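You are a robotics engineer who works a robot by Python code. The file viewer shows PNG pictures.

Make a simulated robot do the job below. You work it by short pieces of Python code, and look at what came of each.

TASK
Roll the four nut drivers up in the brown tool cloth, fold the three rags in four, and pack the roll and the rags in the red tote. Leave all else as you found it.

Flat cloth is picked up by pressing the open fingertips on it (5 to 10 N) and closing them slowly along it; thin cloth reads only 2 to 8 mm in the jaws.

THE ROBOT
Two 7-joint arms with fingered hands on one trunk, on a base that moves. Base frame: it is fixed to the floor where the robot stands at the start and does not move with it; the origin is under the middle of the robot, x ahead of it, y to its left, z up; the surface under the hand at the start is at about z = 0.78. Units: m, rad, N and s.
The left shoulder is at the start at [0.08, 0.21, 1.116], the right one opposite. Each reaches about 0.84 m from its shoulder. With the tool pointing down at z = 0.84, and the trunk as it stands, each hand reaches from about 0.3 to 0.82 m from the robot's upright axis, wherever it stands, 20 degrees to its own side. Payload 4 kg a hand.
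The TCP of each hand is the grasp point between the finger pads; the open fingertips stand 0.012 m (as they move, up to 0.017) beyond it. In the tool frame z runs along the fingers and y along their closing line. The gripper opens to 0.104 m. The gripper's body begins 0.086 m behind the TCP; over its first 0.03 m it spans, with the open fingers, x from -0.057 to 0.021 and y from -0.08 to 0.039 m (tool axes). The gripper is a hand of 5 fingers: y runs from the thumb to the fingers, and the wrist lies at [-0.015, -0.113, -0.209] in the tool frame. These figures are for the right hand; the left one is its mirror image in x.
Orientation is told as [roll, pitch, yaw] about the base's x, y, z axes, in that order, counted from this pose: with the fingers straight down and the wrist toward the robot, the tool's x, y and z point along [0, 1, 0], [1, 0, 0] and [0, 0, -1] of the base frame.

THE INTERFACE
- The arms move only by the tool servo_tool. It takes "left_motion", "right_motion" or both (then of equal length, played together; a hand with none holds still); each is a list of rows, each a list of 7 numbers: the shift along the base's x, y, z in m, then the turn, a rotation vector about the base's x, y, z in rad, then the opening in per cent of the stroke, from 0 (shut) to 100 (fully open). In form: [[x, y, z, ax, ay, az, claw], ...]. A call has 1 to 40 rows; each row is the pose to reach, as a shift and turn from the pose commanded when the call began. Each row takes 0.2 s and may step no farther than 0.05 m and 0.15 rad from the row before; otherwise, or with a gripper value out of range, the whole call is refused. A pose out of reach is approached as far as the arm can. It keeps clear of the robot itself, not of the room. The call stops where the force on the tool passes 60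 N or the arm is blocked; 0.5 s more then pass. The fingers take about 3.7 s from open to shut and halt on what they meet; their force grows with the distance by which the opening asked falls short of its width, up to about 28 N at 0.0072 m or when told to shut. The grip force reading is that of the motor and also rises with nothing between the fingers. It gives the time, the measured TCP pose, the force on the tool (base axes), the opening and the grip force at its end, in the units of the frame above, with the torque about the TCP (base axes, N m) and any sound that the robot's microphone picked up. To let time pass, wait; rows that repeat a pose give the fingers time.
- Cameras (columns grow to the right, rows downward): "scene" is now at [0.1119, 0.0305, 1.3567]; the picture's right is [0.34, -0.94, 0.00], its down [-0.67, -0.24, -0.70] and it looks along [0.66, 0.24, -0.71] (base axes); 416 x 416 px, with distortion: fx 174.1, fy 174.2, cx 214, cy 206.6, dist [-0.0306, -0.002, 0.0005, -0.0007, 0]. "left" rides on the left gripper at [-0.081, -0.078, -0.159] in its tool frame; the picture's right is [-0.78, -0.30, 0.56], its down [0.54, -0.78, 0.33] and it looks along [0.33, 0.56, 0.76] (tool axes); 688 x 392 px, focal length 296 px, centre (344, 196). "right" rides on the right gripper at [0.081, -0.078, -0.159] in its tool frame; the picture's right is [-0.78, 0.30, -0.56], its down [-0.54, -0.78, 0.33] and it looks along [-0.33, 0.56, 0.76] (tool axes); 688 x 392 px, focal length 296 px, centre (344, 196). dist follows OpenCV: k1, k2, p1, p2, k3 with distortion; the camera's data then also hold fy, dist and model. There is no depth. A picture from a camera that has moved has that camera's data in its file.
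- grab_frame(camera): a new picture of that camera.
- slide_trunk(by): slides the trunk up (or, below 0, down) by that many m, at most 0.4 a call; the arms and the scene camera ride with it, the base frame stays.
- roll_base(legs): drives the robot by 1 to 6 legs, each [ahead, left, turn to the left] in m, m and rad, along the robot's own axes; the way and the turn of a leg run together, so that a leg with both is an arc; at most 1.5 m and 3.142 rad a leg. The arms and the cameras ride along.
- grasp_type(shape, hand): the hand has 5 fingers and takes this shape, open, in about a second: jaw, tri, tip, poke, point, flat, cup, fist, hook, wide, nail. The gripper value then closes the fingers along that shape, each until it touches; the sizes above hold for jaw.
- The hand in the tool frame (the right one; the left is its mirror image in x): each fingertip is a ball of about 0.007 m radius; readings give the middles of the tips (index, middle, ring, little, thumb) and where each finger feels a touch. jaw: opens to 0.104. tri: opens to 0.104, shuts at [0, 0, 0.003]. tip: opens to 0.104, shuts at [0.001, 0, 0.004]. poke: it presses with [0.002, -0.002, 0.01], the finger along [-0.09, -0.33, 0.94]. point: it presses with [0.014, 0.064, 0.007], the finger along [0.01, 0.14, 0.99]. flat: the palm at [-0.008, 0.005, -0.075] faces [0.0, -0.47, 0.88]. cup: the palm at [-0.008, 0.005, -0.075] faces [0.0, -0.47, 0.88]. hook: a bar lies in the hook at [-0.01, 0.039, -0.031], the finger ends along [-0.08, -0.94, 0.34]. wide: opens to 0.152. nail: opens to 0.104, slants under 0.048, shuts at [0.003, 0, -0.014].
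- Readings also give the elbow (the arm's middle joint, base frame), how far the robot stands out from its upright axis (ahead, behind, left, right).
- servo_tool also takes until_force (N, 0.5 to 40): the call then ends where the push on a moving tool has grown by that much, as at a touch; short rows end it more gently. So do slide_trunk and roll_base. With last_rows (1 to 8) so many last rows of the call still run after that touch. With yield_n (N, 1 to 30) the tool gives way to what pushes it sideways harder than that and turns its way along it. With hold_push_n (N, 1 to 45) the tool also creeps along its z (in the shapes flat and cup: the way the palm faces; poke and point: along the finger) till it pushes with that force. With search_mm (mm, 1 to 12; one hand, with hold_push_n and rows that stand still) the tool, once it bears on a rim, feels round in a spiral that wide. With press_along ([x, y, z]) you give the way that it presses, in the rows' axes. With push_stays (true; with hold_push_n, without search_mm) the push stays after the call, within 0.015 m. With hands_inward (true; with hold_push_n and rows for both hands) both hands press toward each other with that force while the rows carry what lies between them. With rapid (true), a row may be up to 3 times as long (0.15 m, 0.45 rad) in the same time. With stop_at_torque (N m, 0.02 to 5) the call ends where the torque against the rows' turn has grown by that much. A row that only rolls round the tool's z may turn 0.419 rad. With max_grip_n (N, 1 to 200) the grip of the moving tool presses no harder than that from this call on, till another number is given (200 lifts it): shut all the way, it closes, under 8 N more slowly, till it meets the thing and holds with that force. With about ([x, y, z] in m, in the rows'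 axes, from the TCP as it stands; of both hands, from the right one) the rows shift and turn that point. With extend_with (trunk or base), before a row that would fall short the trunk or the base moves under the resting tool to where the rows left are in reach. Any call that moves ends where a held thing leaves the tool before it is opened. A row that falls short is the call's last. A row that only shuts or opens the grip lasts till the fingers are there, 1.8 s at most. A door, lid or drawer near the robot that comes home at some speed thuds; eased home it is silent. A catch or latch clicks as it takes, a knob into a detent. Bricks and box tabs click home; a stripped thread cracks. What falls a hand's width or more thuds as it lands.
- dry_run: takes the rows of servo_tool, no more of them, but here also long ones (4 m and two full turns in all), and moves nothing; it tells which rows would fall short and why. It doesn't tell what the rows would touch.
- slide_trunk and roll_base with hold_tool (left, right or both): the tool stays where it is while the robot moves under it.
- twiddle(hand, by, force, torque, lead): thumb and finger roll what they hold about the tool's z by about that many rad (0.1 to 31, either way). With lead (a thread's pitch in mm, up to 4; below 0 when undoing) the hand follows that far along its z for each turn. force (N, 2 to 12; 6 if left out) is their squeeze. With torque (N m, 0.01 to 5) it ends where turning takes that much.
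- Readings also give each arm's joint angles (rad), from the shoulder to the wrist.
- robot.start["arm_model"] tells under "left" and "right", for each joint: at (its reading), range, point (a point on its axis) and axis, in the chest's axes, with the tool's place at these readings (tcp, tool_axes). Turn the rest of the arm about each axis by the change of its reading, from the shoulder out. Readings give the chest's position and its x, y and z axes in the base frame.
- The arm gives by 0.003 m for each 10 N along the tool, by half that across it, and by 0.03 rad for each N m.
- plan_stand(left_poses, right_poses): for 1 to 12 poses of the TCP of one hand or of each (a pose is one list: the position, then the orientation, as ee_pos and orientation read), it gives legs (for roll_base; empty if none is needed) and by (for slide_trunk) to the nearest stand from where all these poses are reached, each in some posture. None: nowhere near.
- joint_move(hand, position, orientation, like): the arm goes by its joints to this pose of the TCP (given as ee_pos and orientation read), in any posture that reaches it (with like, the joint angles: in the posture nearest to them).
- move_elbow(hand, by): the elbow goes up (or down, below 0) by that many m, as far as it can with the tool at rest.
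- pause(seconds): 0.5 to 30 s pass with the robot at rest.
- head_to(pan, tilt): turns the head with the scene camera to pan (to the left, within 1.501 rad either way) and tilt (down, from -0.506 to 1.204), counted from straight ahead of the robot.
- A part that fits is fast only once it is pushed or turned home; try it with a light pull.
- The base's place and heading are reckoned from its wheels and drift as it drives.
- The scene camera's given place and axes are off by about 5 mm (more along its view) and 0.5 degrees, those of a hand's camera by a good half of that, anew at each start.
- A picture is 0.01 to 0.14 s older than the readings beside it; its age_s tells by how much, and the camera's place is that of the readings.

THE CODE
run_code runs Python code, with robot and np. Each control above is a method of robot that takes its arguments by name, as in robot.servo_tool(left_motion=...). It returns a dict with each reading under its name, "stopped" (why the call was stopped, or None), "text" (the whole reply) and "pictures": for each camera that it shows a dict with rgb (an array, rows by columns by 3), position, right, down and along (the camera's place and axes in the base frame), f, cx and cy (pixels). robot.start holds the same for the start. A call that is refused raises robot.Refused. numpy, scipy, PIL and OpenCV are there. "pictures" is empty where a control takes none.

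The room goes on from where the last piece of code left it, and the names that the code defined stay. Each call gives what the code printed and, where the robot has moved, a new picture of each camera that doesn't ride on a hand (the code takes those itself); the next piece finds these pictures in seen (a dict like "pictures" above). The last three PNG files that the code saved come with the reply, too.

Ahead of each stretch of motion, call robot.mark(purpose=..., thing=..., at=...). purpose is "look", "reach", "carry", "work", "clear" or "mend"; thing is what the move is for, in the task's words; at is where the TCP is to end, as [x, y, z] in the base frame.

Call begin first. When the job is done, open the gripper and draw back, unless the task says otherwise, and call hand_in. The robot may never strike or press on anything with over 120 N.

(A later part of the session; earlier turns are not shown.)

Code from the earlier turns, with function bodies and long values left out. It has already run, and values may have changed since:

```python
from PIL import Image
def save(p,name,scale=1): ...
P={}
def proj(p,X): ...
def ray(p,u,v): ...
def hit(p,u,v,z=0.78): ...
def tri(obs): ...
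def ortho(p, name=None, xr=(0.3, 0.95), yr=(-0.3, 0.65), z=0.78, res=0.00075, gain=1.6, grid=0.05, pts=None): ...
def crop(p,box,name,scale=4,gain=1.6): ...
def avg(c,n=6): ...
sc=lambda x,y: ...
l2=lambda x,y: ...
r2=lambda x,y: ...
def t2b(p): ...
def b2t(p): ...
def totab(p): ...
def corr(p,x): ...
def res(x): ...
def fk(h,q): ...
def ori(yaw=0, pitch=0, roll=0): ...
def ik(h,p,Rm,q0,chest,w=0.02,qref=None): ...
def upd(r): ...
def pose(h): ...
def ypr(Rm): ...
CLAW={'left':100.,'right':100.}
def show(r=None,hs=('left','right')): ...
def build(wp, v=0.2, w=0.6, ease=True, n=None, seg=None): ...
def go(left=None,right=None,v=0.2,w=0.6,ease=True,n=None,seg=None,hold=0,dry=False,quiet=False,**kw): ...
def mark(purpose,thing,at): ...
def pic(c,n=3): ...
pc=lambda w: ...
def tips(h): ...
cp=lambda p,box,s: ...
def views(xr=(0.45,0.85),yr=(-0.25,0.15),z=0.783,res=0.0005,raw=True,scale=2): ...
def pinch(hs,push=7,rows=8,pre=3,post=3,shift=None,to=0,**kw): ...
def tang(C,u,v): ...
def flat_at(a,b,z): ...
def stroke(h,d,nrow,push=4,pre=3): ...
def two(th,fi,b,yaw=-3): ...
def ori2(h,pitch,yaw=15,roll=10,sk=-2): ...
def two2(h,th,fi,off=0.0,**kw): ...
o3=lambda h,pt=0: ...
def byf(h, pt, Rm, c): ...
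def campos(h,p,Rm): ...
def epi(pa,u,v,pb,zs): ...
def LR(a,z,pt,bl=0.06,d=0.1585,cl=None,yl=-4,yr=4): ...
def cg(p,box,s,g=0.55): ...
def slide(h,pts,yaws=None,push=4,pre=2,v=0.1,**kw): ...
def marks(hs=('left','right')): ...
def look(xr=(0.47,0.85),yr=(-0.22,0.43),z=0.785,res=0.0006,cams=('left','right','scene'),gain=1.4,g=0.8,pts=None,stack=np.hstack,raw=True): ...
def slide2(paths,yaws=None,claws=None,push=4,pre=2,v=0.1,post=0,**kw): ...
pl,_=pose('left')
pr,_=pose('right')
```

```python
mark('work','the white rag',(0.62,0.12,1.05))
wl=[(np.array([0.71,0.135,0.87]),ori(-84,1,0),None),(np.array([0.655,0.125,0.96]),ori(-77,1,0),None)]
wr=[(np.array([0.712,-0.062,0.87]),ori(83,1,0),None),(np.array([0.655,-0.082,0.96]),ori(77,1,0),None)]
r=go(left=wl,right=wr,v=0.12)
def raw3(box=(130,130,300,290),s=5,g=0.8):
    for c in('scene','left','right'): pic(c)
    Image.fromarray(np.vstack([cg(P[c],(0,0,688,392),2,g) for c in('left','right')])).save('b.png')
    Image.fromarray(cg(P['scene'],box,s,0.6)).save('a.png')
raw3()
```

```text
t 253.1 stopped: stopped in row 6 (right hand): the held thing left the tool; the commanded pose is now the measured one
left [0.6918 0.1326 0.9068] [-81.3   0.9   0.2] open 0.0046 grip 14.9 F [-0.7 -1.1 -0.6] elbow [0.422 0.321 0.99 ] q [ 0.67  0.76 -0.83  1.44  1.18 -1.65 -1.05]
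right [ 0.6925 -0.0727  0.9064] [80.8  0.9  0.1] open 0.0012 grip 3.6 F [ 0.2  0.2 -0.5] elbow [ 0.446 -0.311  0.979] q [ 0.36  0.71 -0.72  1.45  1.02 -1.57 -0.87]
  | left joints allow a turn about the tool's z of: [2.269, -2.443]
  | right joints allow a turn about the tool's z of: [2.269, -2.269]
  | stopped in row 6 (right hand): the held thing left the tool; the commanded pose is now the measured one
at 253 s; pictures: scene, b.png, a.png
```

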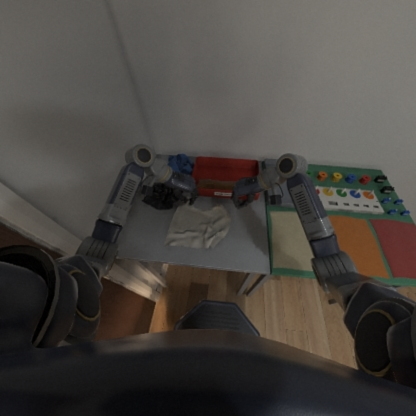

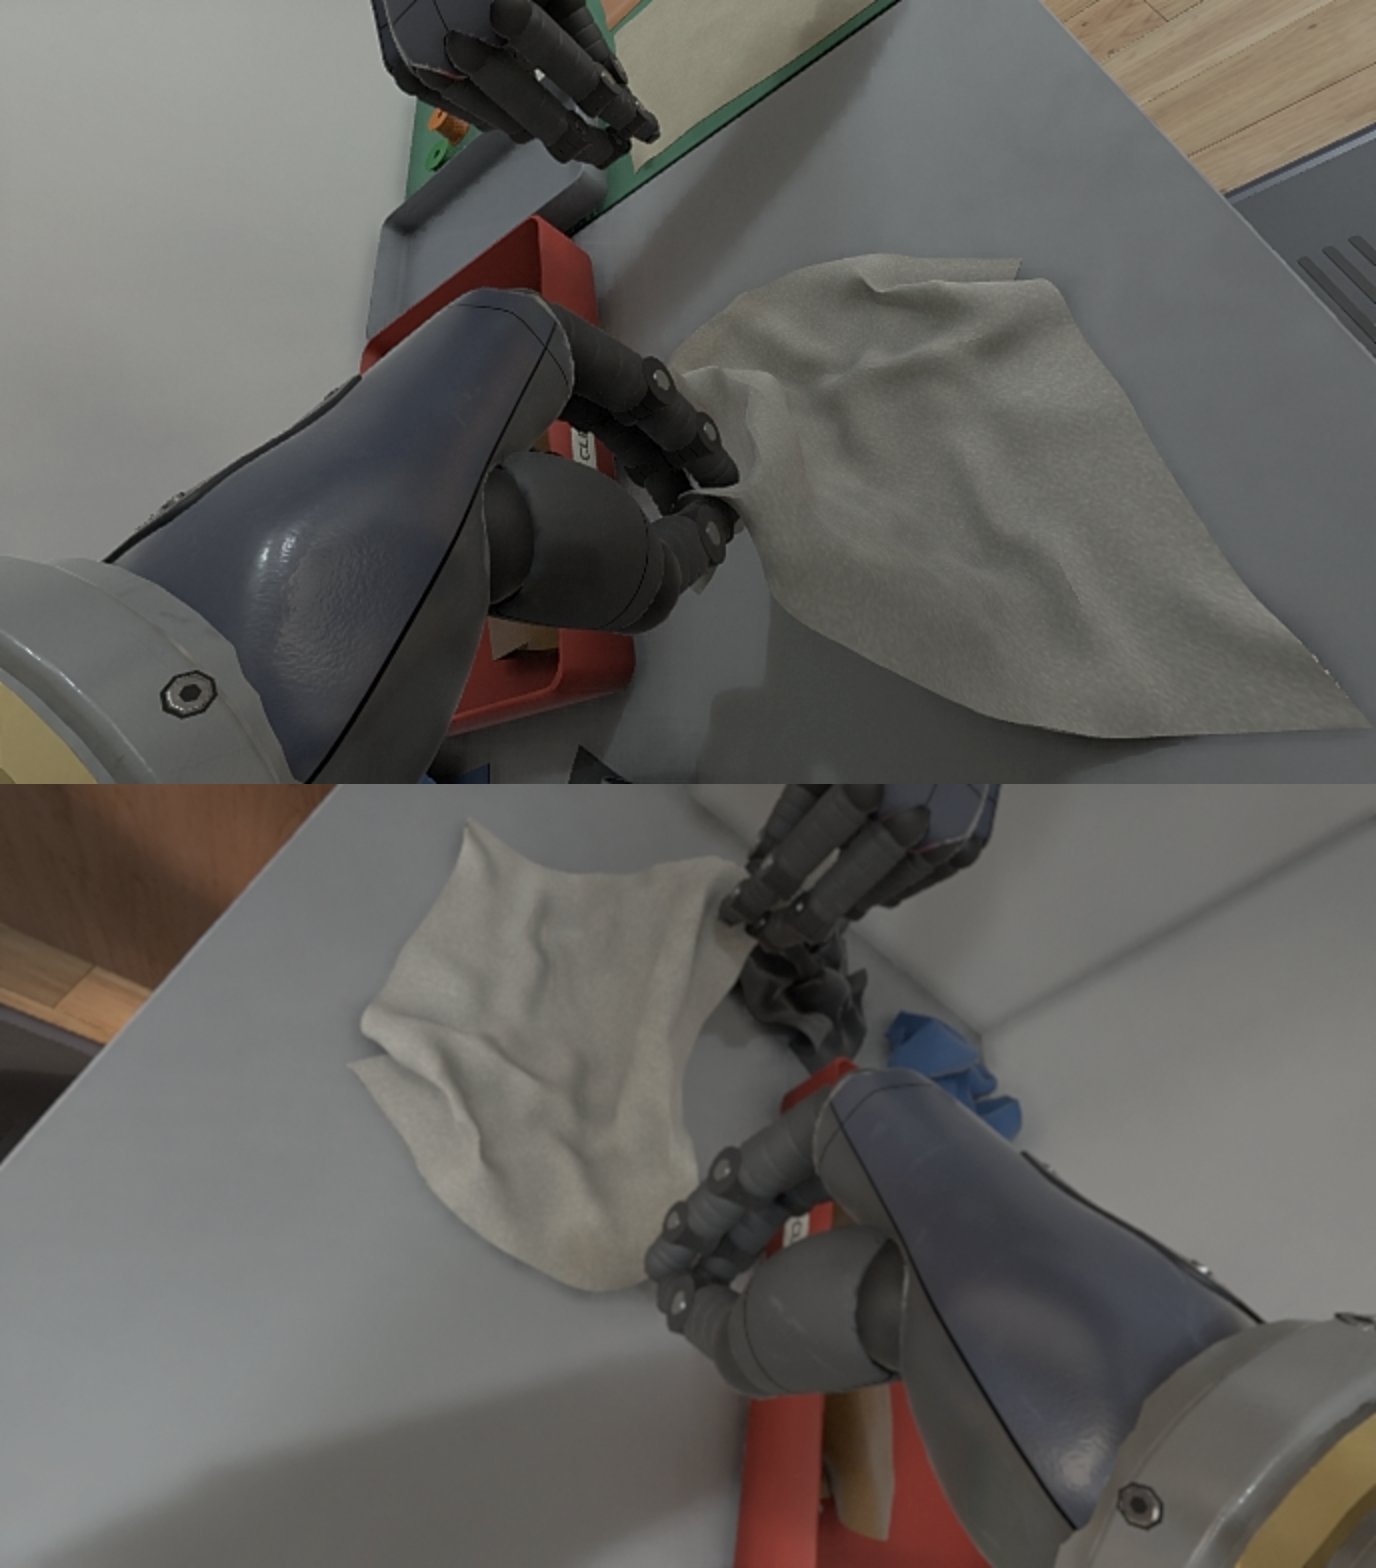

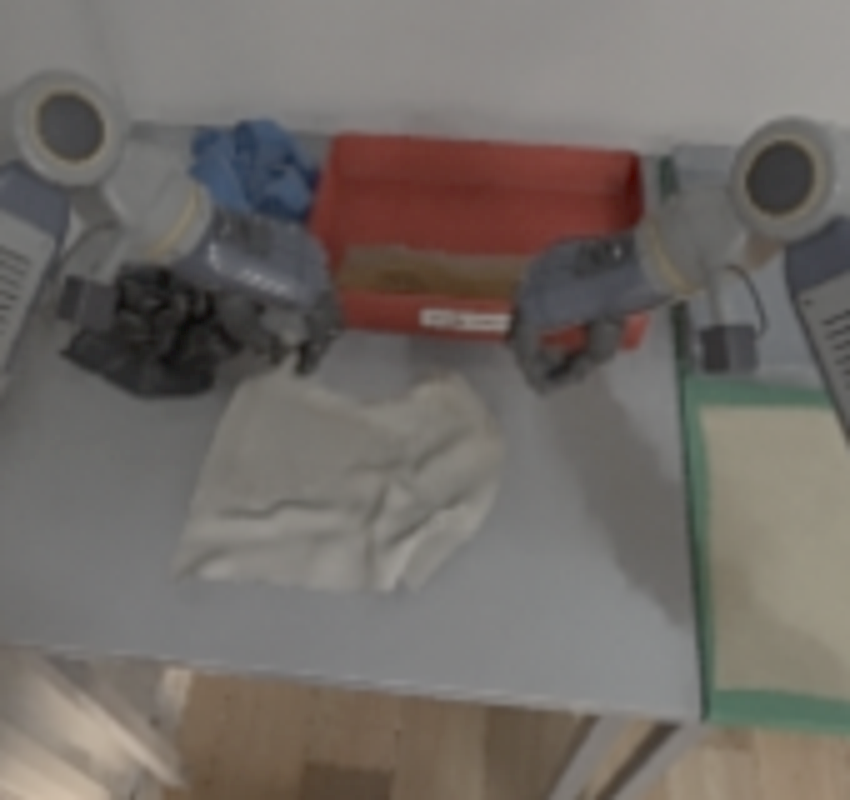

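```python
look(xr=(0.5,0.82),yr=(-0.15,0.28),res=0.0007,cams=('left','right','scene'),stack=np.hstack,raw=False)
```

```text
at 253 s; pictures: a.png
```

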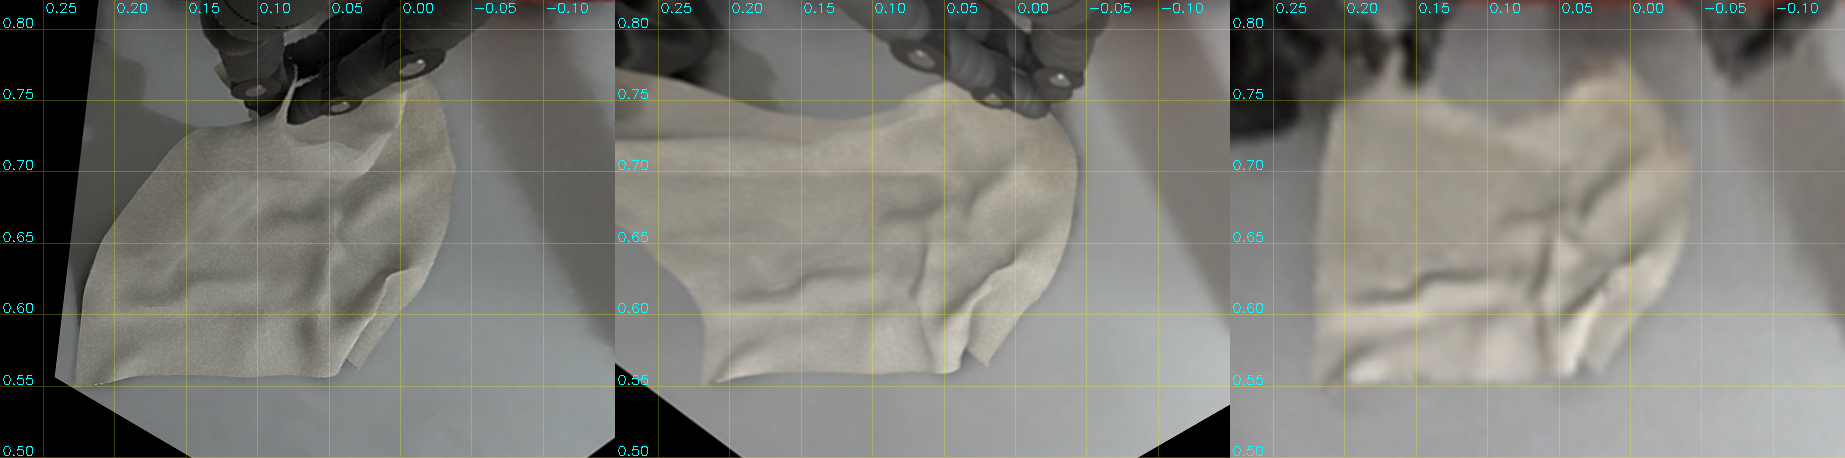

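```python
mark('mend','the white rag',(0.755,0.0,0.793))
CLAW['right']=0
wl=[(np.array([0.735,0.15,0.875]),ori(-82,1,0),None),(np.array([0.765,0.17,0.83]),ori(-82,1,0),None)]
wr=[(np.array([0.73,-0.04,0.865]),ori(78,1,0),10),(np.array([0.748,-0.012,0.825]),ori(76,1,0),12)]
r=go(left=wl,right=wr,v=0.12)
look(xr=(0.52,0.82),yr=(-0.1,0.28),res=0.0006,cams=('left','right','scene'),stack=np.hstack,pts=marks())
```

```text
t 255.3 stopped: None
left [0.7643 0.17   0.8296] [-81.9   1.    0. ] open 0.0046 grip 15.2 F [-0.8 -2.1  1.1] elbow [0.46  0.312 1.013] q [ 0.53  0.88 -0.77  0.89  1.22 -1.48 -1.41]
right [ 0.7482 -0.0118  0.825 ] [76.1  1.   0.1] open 0.0107 grip 0.1 F [-0.6  0.5  1.9] elbow [ 0.47  -0.271  0.988] q [ 0.13  0.76 -0.71  1.04  0.98 -1.24 -0.93]
  | left joints allow a turn about the tool's z of: [0.698, -3.84]
  | right joints allow a turn about the tool's z of: [2.967, -0.873]
at 255 s; pictures: scene, a.png, b.png
```

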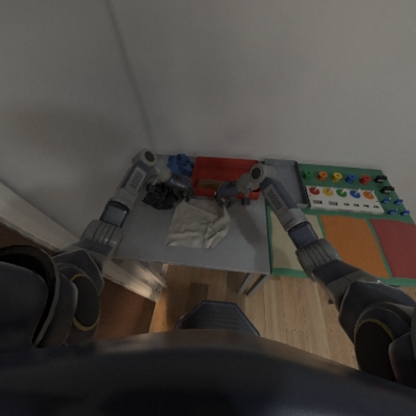

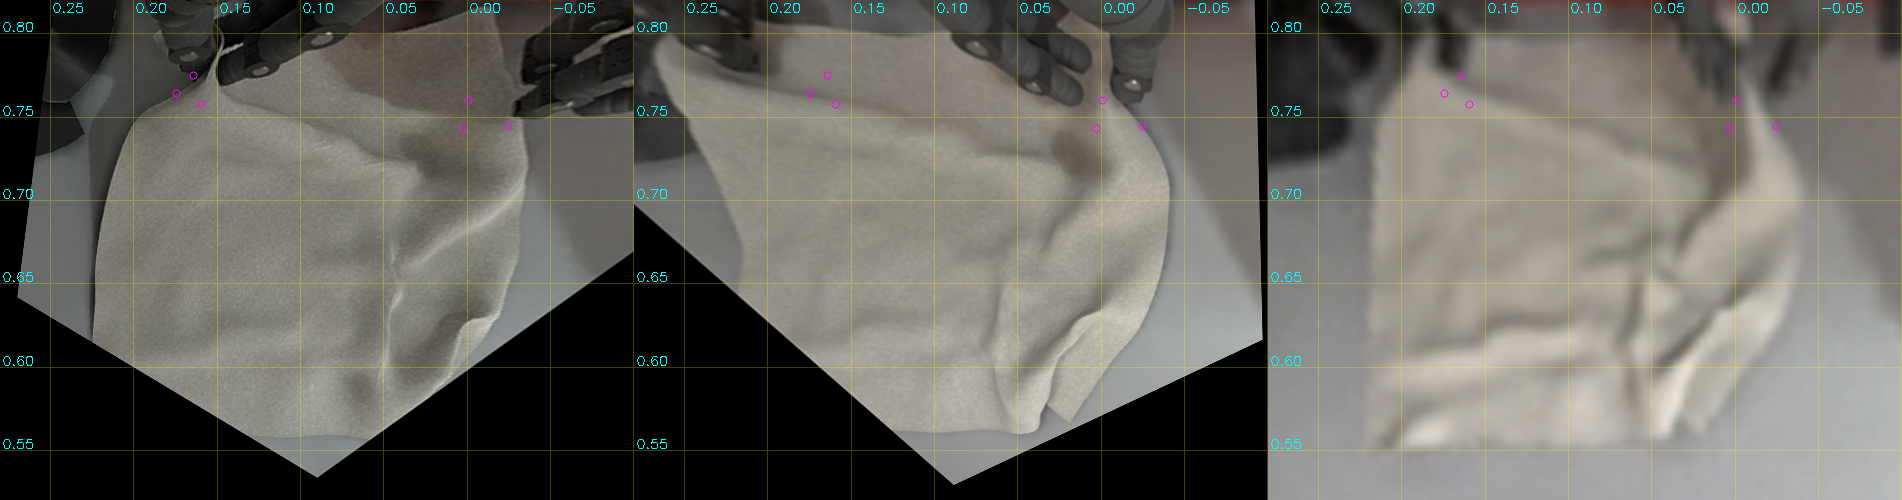

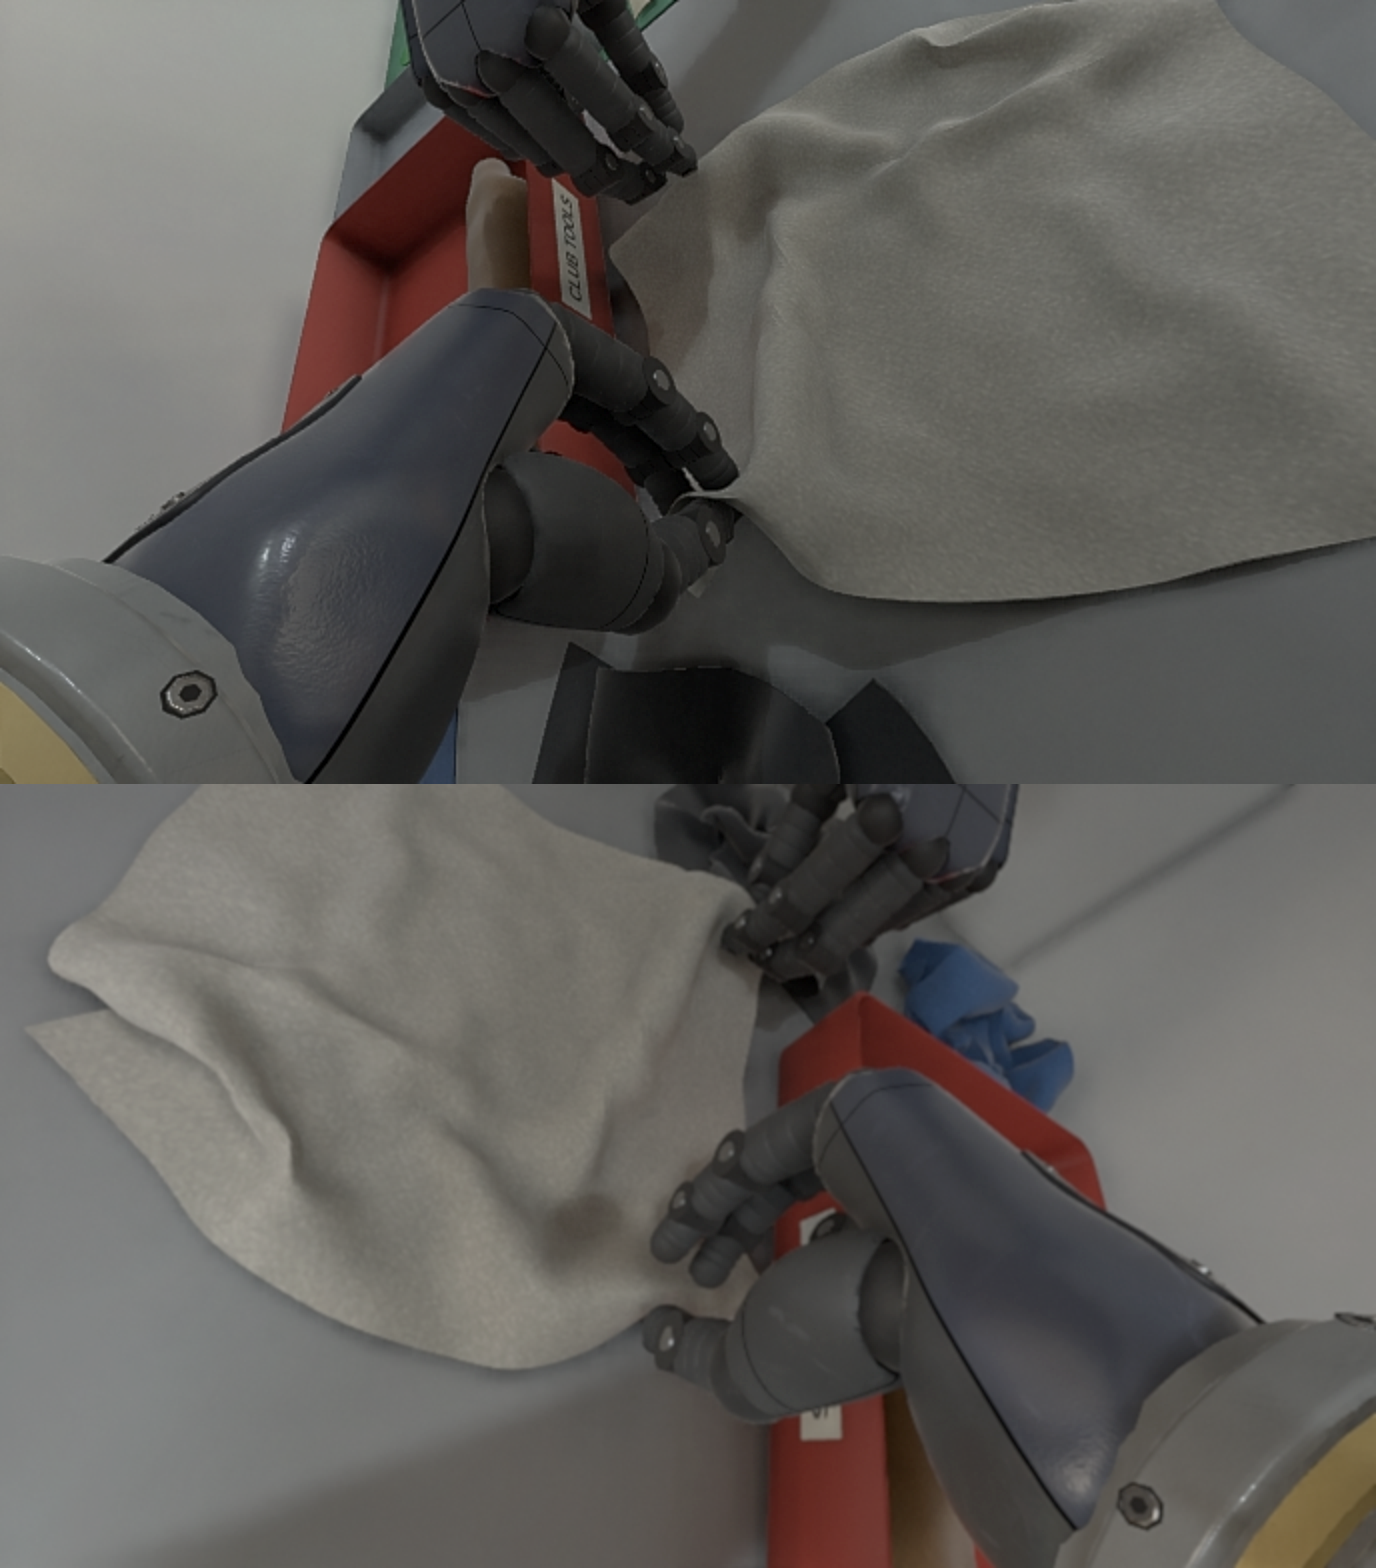

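```python
Lc,Rc,Sc=P['left'],P['right'],P['scene']
def edge3(pa,poly,pb,ptsb):
    # points seen in pb, matched on a polyline seen in pa
    poly=np.array(poly,float);t=np.linspace(0,len(poly)-1,300)
    pp=np.stack([np.interp(t,np.arange(len(poly)),poly[:,k]) for k in(0,1)],1);out=[]
    for u,v in ptsb:
        best=min(((tri([(pa,*q),(pb,u,v)]),q) for q in pp[::2]),key=lambda x:np.abs(np.array(x[0][1])).sum())
        out.append(best[0][0]);print(best[0][0].round(4),best[0][1],best[1].round(1))
    return out
edge3(Lc,[(304.5,126),(330,100),(350,80),(381,57),(420,34),(459,14)],Rc,[(365,268),(345,265),(320,270),(290,287),(255,292),(200,281)]);
print(tri([(Lc,304.5,126),(Sc,*proj(Sc,np.array([0.81,0.0,0.785]))[0])]))
Image.fromarray(np.hstack([cg(Lc,(280,30,400,170),5,0.55),cg(Rc,(270,170,390,310),5,0.55),cg(Sc,(205,185,240,220),20,0.55)])).save('a.png')
```

```text
[ 0.7939 -0.0076  0.7921] [array([-0.1, -0. ]), array([-0.1, -0. ])] [315.6 114.7]
[ 0.7726 -0.0104  0.7946] [array([-0.2,  0. ]), array([-0.2, -0. ])] [329.2 100.8]
[ 0.7523 -0.0185  0.7931] [array([-0.2,  0. ]), array([-0.3, -0. ])] [344.1  85.9]
[ 0.7357 -0.0327  0.7842] [array([ 0.2, -0.1]), array([0.3, 0.1])] [358.5  73.7]
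[ 0.7131 -0.0396  0.7797] [array([-0.1,  0. ]), array([-0.2, -0. ])] [377.2  59.8]
[ 0.6784 -0.0389  0.7771] [array([-0.2,  0.1]), array([-0.3, -0.1])] [407.5  41.4]
(array([ 0.8075, -0.0002,  0.7922]), [array([ 2.3, -0.1]), array([ 0.1, -0.5])])
at 255 s; pictures: a.png
```

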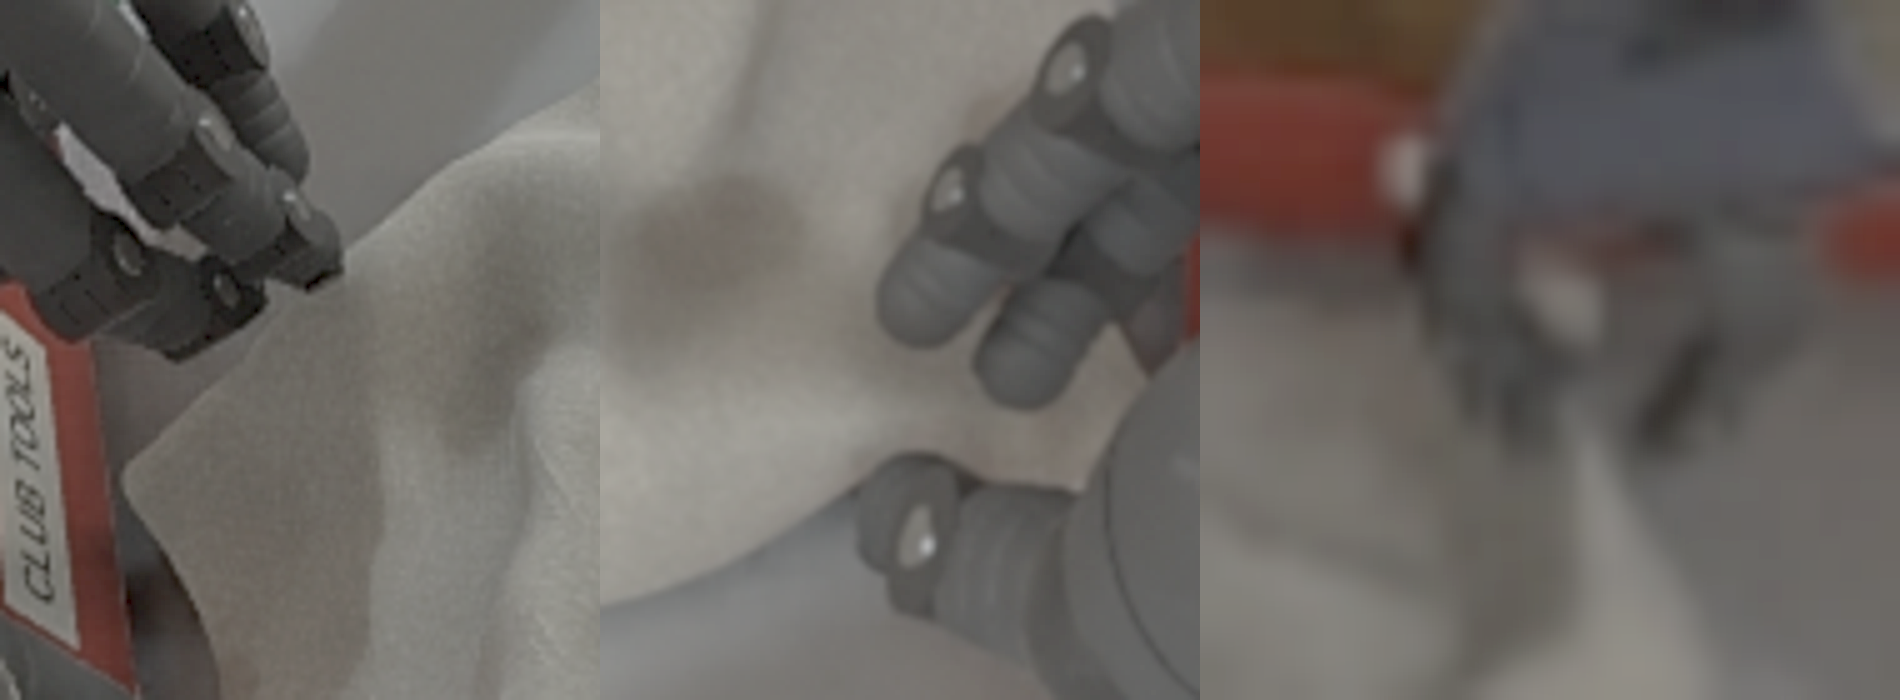

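```python
mark('reach','the white rag',(0.78,-0.002,0.793))
r=go(right=[(np.array([0.776,-0.004,0.816]),ori(83,1,-7),24),(np.array([0.780,-0.003,0.7935]),ori(83,1,-7),24)],v=0.06)
print(tips('right'))
pic('left');pic('right');A_=np.hstack([cg(P['left'],(280,30,400,170),5,0.55),cg(P['right'],(270,170,390,310),5,0.55)])
Image.fromarray(A_).save('a.png')
```

```text
t 257.0 stopped: None
right [ 0.7798 -0.0025  0.7961] [83.   1.2 -7.4] open 0.0226 grip 0.0 F [1.1 1.1 5. ] elbow [ 0.484 -0.257  0.999] q [ 0.06  0.81 -0.7   0.85  1.03 -1.1  -1.19]
  | right_touch: [-, -, -, [-0.044, 0.0159, -0.0388], -]
  | right joints allow a turn about the tool's z of: [2.793, -0.524]
[[ 0.7747  0.0187  0.7915]
 [ 0.7918  0.0151  0.7937]
 [ 0.7966 -0.013   0.8548]
 [ 0.8067 -0.015   0.8625]
 [ 0.7777 -0.0219  0.7933]]
at 257 s; pictures: scene, a.png
```

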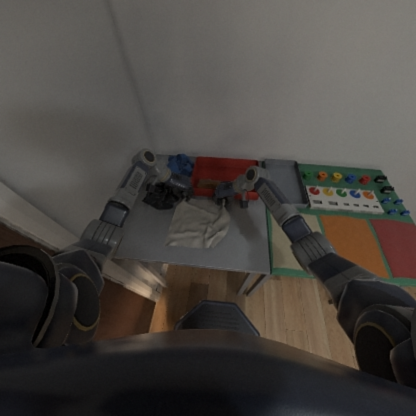

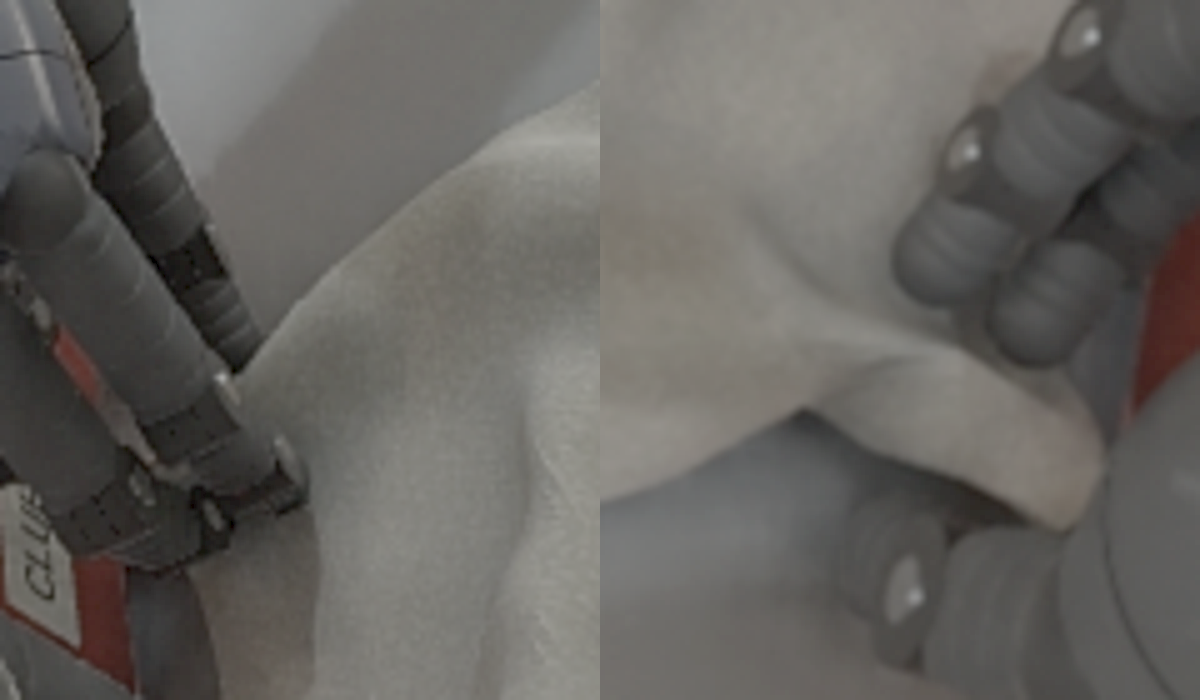

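```python
pr,Rr=pose('right')
r=go(right=[(pr+[-0.003,0.002,0.0012],None,18),(pr+[-0.003,0.009,0.0012],None,0)],n=6,hold=3,max_grip_n=15)
print(tips('right'))
pic('left');pic('right');A_=np.hstack([cg(P['left'],(280,30,400,170),5,0.55),cg(P['right'],(270,170,390,310),5,0.55)])
Image.fromarray(A_).save('a.png')
```

```text
t 259.0 stopped: None
right [0.7765 0.0058 0.7947] [82.9  1.  -7.1] open 0.0078 grip 6.7 F [0.  0.6 0.3] elbow [ 0.484 -0.253  0.998] q [ 0.04  0.81 -0.7   0.85  1.02 -1.1  -1.17]
  | left_mean force: [0.26, -1.42, 1.41]
  | right_mean force: [-0.07, 0.5, 0.34]
  | right joints allow a turn about the tool's z of: [2.793, -0.698]
[[ 0.7698  0.0158  0.7909]
 [ 0.787   0.0136  0.794 ]
 [ 0.7917 -0.0037  0.862 ]
 [ 0.8037 -0.0044  0.869 ]
 [ 0.7752  0.0004  0.7932]]
at 259 s; pictures: scene, a.png
```

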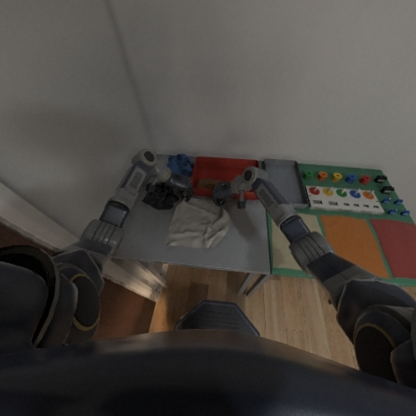

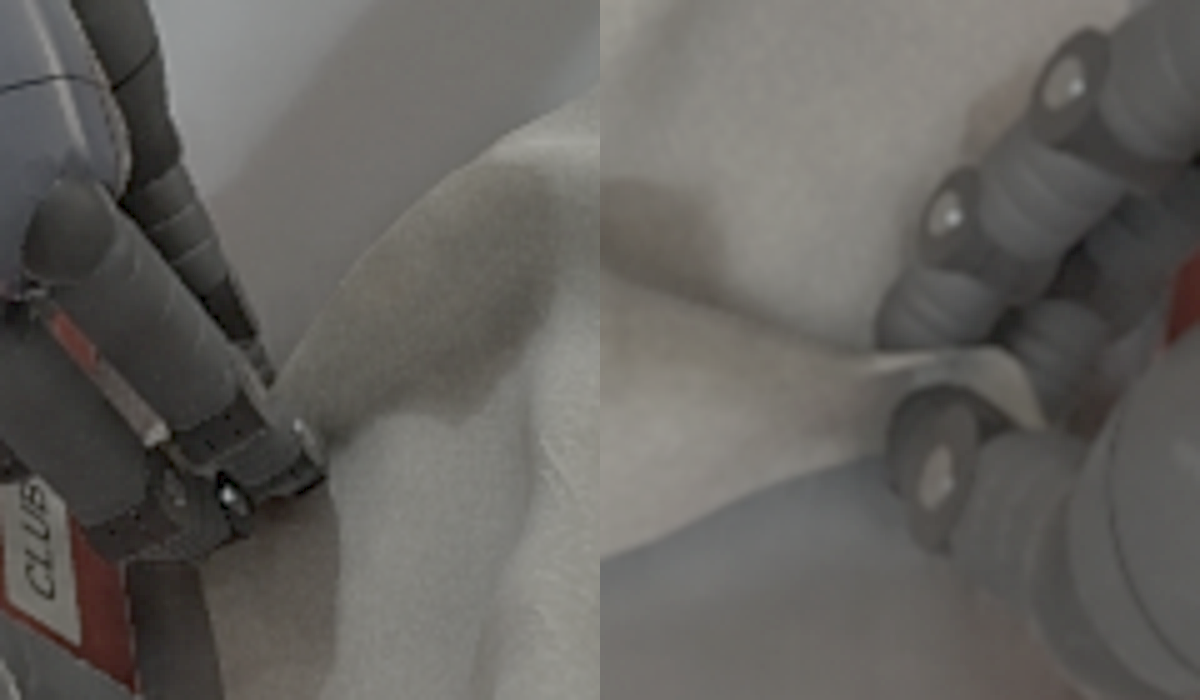

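```python
mark('work','the white rag',(0.75,0.095,1.04))
pl,_=pose('left');pr,_=pose('right')
wl=[(pl+[-0.002,-0.002,0.004],None,None),(np.array([0.745,0.15,0.865]),ori(-80,1,0),None),(np.array([0.735,0.11,0.96]),ori(-76,4,0),None),(np.array([0.75,0.095,1.04]),ori(-74,8,0),None)]
wr=[(pr+[-0.004,-0.001,0.012],None,None),(np.array([0.748,-0.033,0.86]),ori(80,1,-4),None),(np.array([0.735,-0.079,0.96]),ori(76,4,0),None),(np.array([0.75,-0.095,1.04]),ori(74,8,0),None)]
r=go(left=wl,right=wr,seg=[0.5,0.7,0.9,0.8],dry=True)
r=go(left=wl,right=wr,seg=[0.5,0.7,0.9,0.8],hold=2)
raw3()
```

```text
16 rows; every row is in reach
left fingertips at the last pose, as now bent (base frame): [[0.709, 0.243, 1.038], [0.724, 0.252, 1.039], [0.728, 0.278, 1.104], [0.737, 0.285, 1.109], [0.709, 0.258, 1.039]]
right fingertips at the last pose, as now bent (base frame): [[0.745, 0.08, 1.038], [0.762, 0.079, 1.039], [0.777, 0.055, 1.103], [0.788, 0.052, 1.108], [0.751, 0.065, 1.038]]
t 262.8 stopped: None
left [0.7498 0.0932 1.0407] [-74.2   8.1  -0.1] open 0.0046 grip 15.2 F [-0.5 -2.2 -0.1] elbow [0.494 0.318 1.055] q [ 0.49  1.06 -0.66  1.33  1.33 -1.64 -0.78]
right [ 0.7496 -0.0947  1.0411] [73.9  8.  -0.1] open 0.0029 grip 14.7 F [ 0.5  4.3 -0.8] elbow [ 0.506 -0.323  1.043] q [ 0.34  1.01 -0.54  1.35  1.19 -1.66 -0.72]
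  | left_mean force: [-0.2, -2.3, -0.44]
  | right_mean force: [-0.58, 4.61, -0.78]
  | left joints allow a turn about the tool's z of: [1.396, -1.92]
  | right joints allow a turn about the tool's z of: [3.84, -1.396]
at 264 s; pictures: scene, b.png, a.png
```

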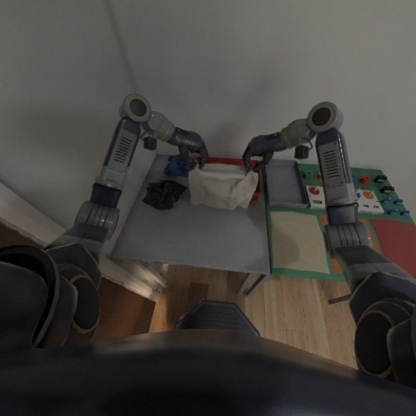

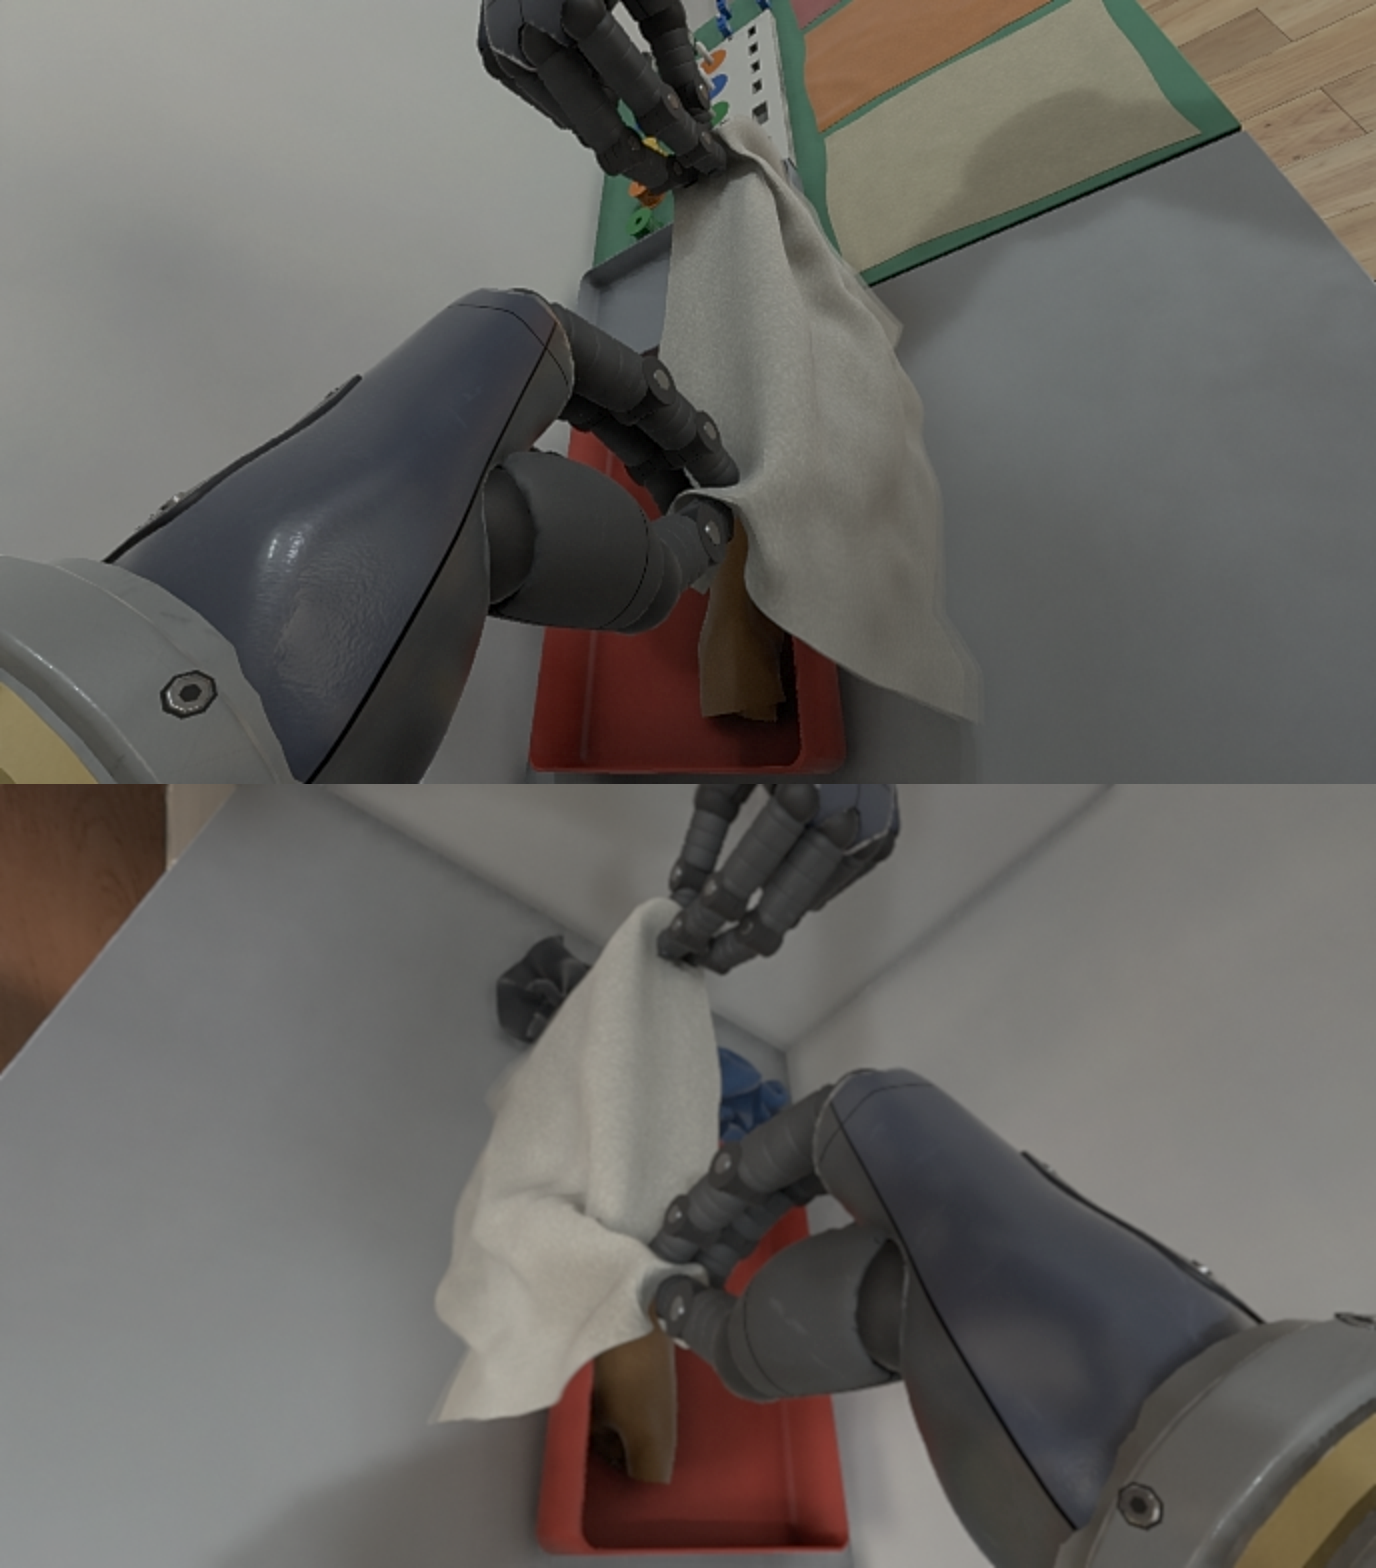

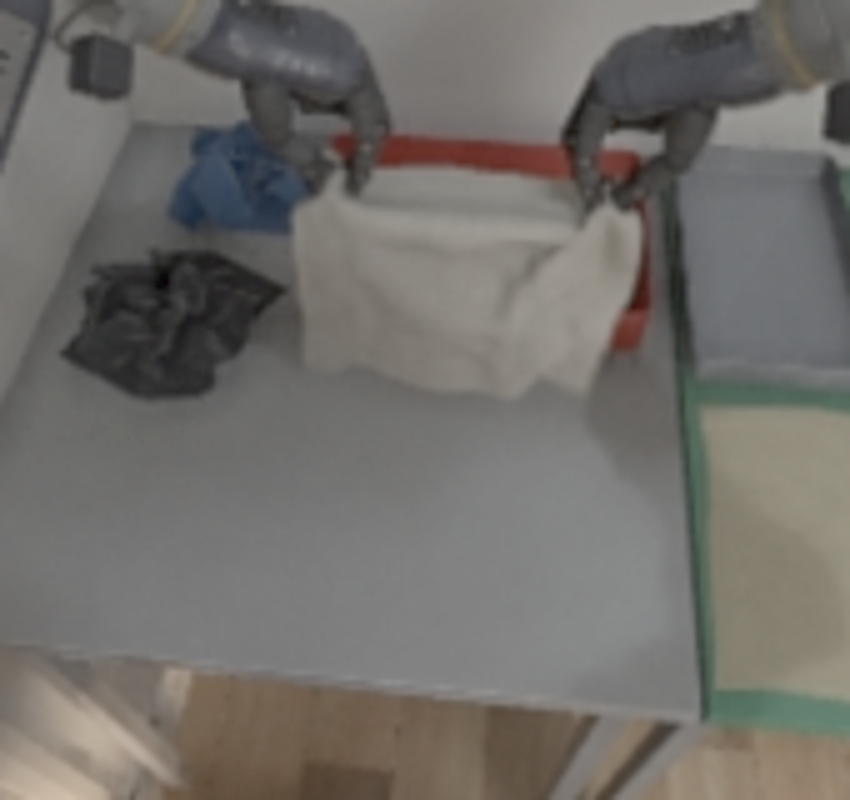

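```python
raw3()
Lc,Rc,Sc=P['left'],P['right'],P['scene']
print(tri([(Lc,487,360),(Rc,243,160)]));print(tri([(Lc,451,165),(Rc,218,319)]))
Image.fromarray(np.hstack([cg(Lc,(320,40,520,390),3,0.7),cg(Rc,(190,30,390,380),3,0.7)])).save('b.png')
```

```text
(array([0.7377, 0.1422, 0.7903]), [array([ 1.3, -0. ]), array([0.9, 0.2])])
(array([ 0.7294, -0.1056,  0.8252]), [array([-6.8,  1.2]), array([-9.2, -1.1])])
at 265 s; pictures: a.png, b.png
```

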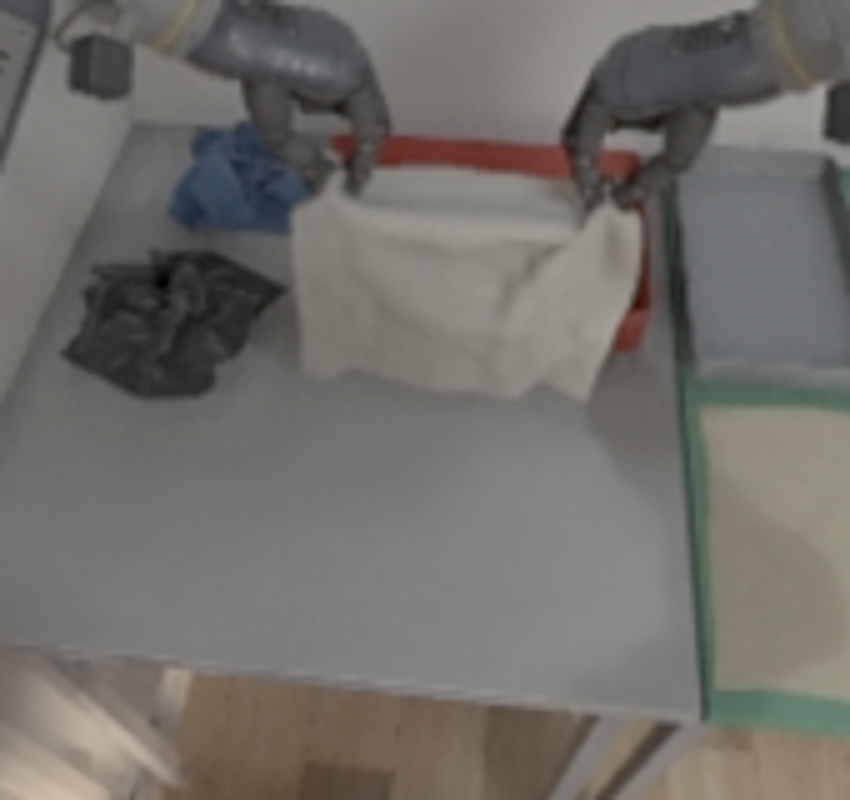

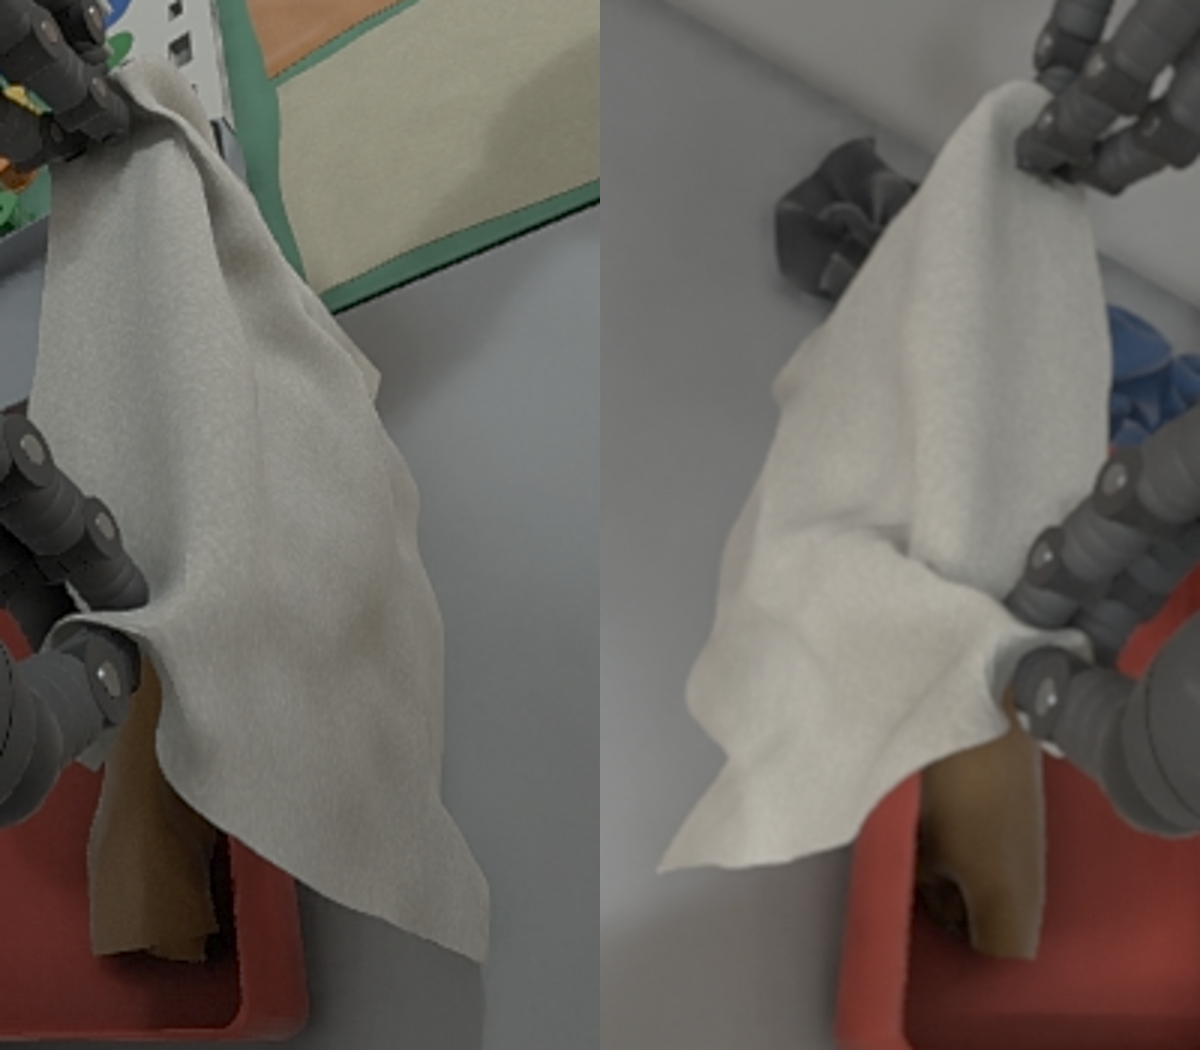

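```python
def pair(a,z,yw=74,pt=4,hb=0.094,cb=0.0,rl=0,cl=None):
    return (np.array([a,cb+hb,z]),ori(-yw,pt,-rl),cl),(np.array([a,cb-hb,z]),ori(yw,pt,rl),cl)
def gop(W_,**kw): return go(left=[w[0] for w in W_],right=[w[1] for w in W_],**kw)
mark('work','the white rag',(0.565,0.094,0.868))
r=gop([pair(0.735,1.021,pt=7),pair(0.695,0.992,pt=6),pair(0.625,0.925),pair(0.56,0.868,pt=3)],v=0.11)
look(xr=(0.5,0.82),yr=(-0.2,0.2),res=0.0007,cams=('left','right','scene'),stack=np.hstack)
```

```text
t 267.8 stopped: None
left [0.5601 0.094  0.8688] [-73.7   3.2  -0.1] open 0.0046 grip 14.7 F [ 0.7 -4.4  1.4] elbow [0.28  0.224 0.918] q [ 1.02  0.15 -0.97  1.96  0.82 -1.75 -1.05]
right [ 0.5605 -0.0941  0.868 ] [74.   3.4  0.2] open 0.0029 grip 15.4 F [1.3 5.  0.6] elbow [ 0.283 -0.255  0.917] q [ 0.66  0.11 -0.76  1.96  0.73 -1.69 -0.96]
  | left joints allow a turn about the tool's z of: [3.142, -1.047]
  | right joints allow a turn about the tool's z of: [1.745, -3.142]
at 268 s; pictures: scene, a.png, b.png
```

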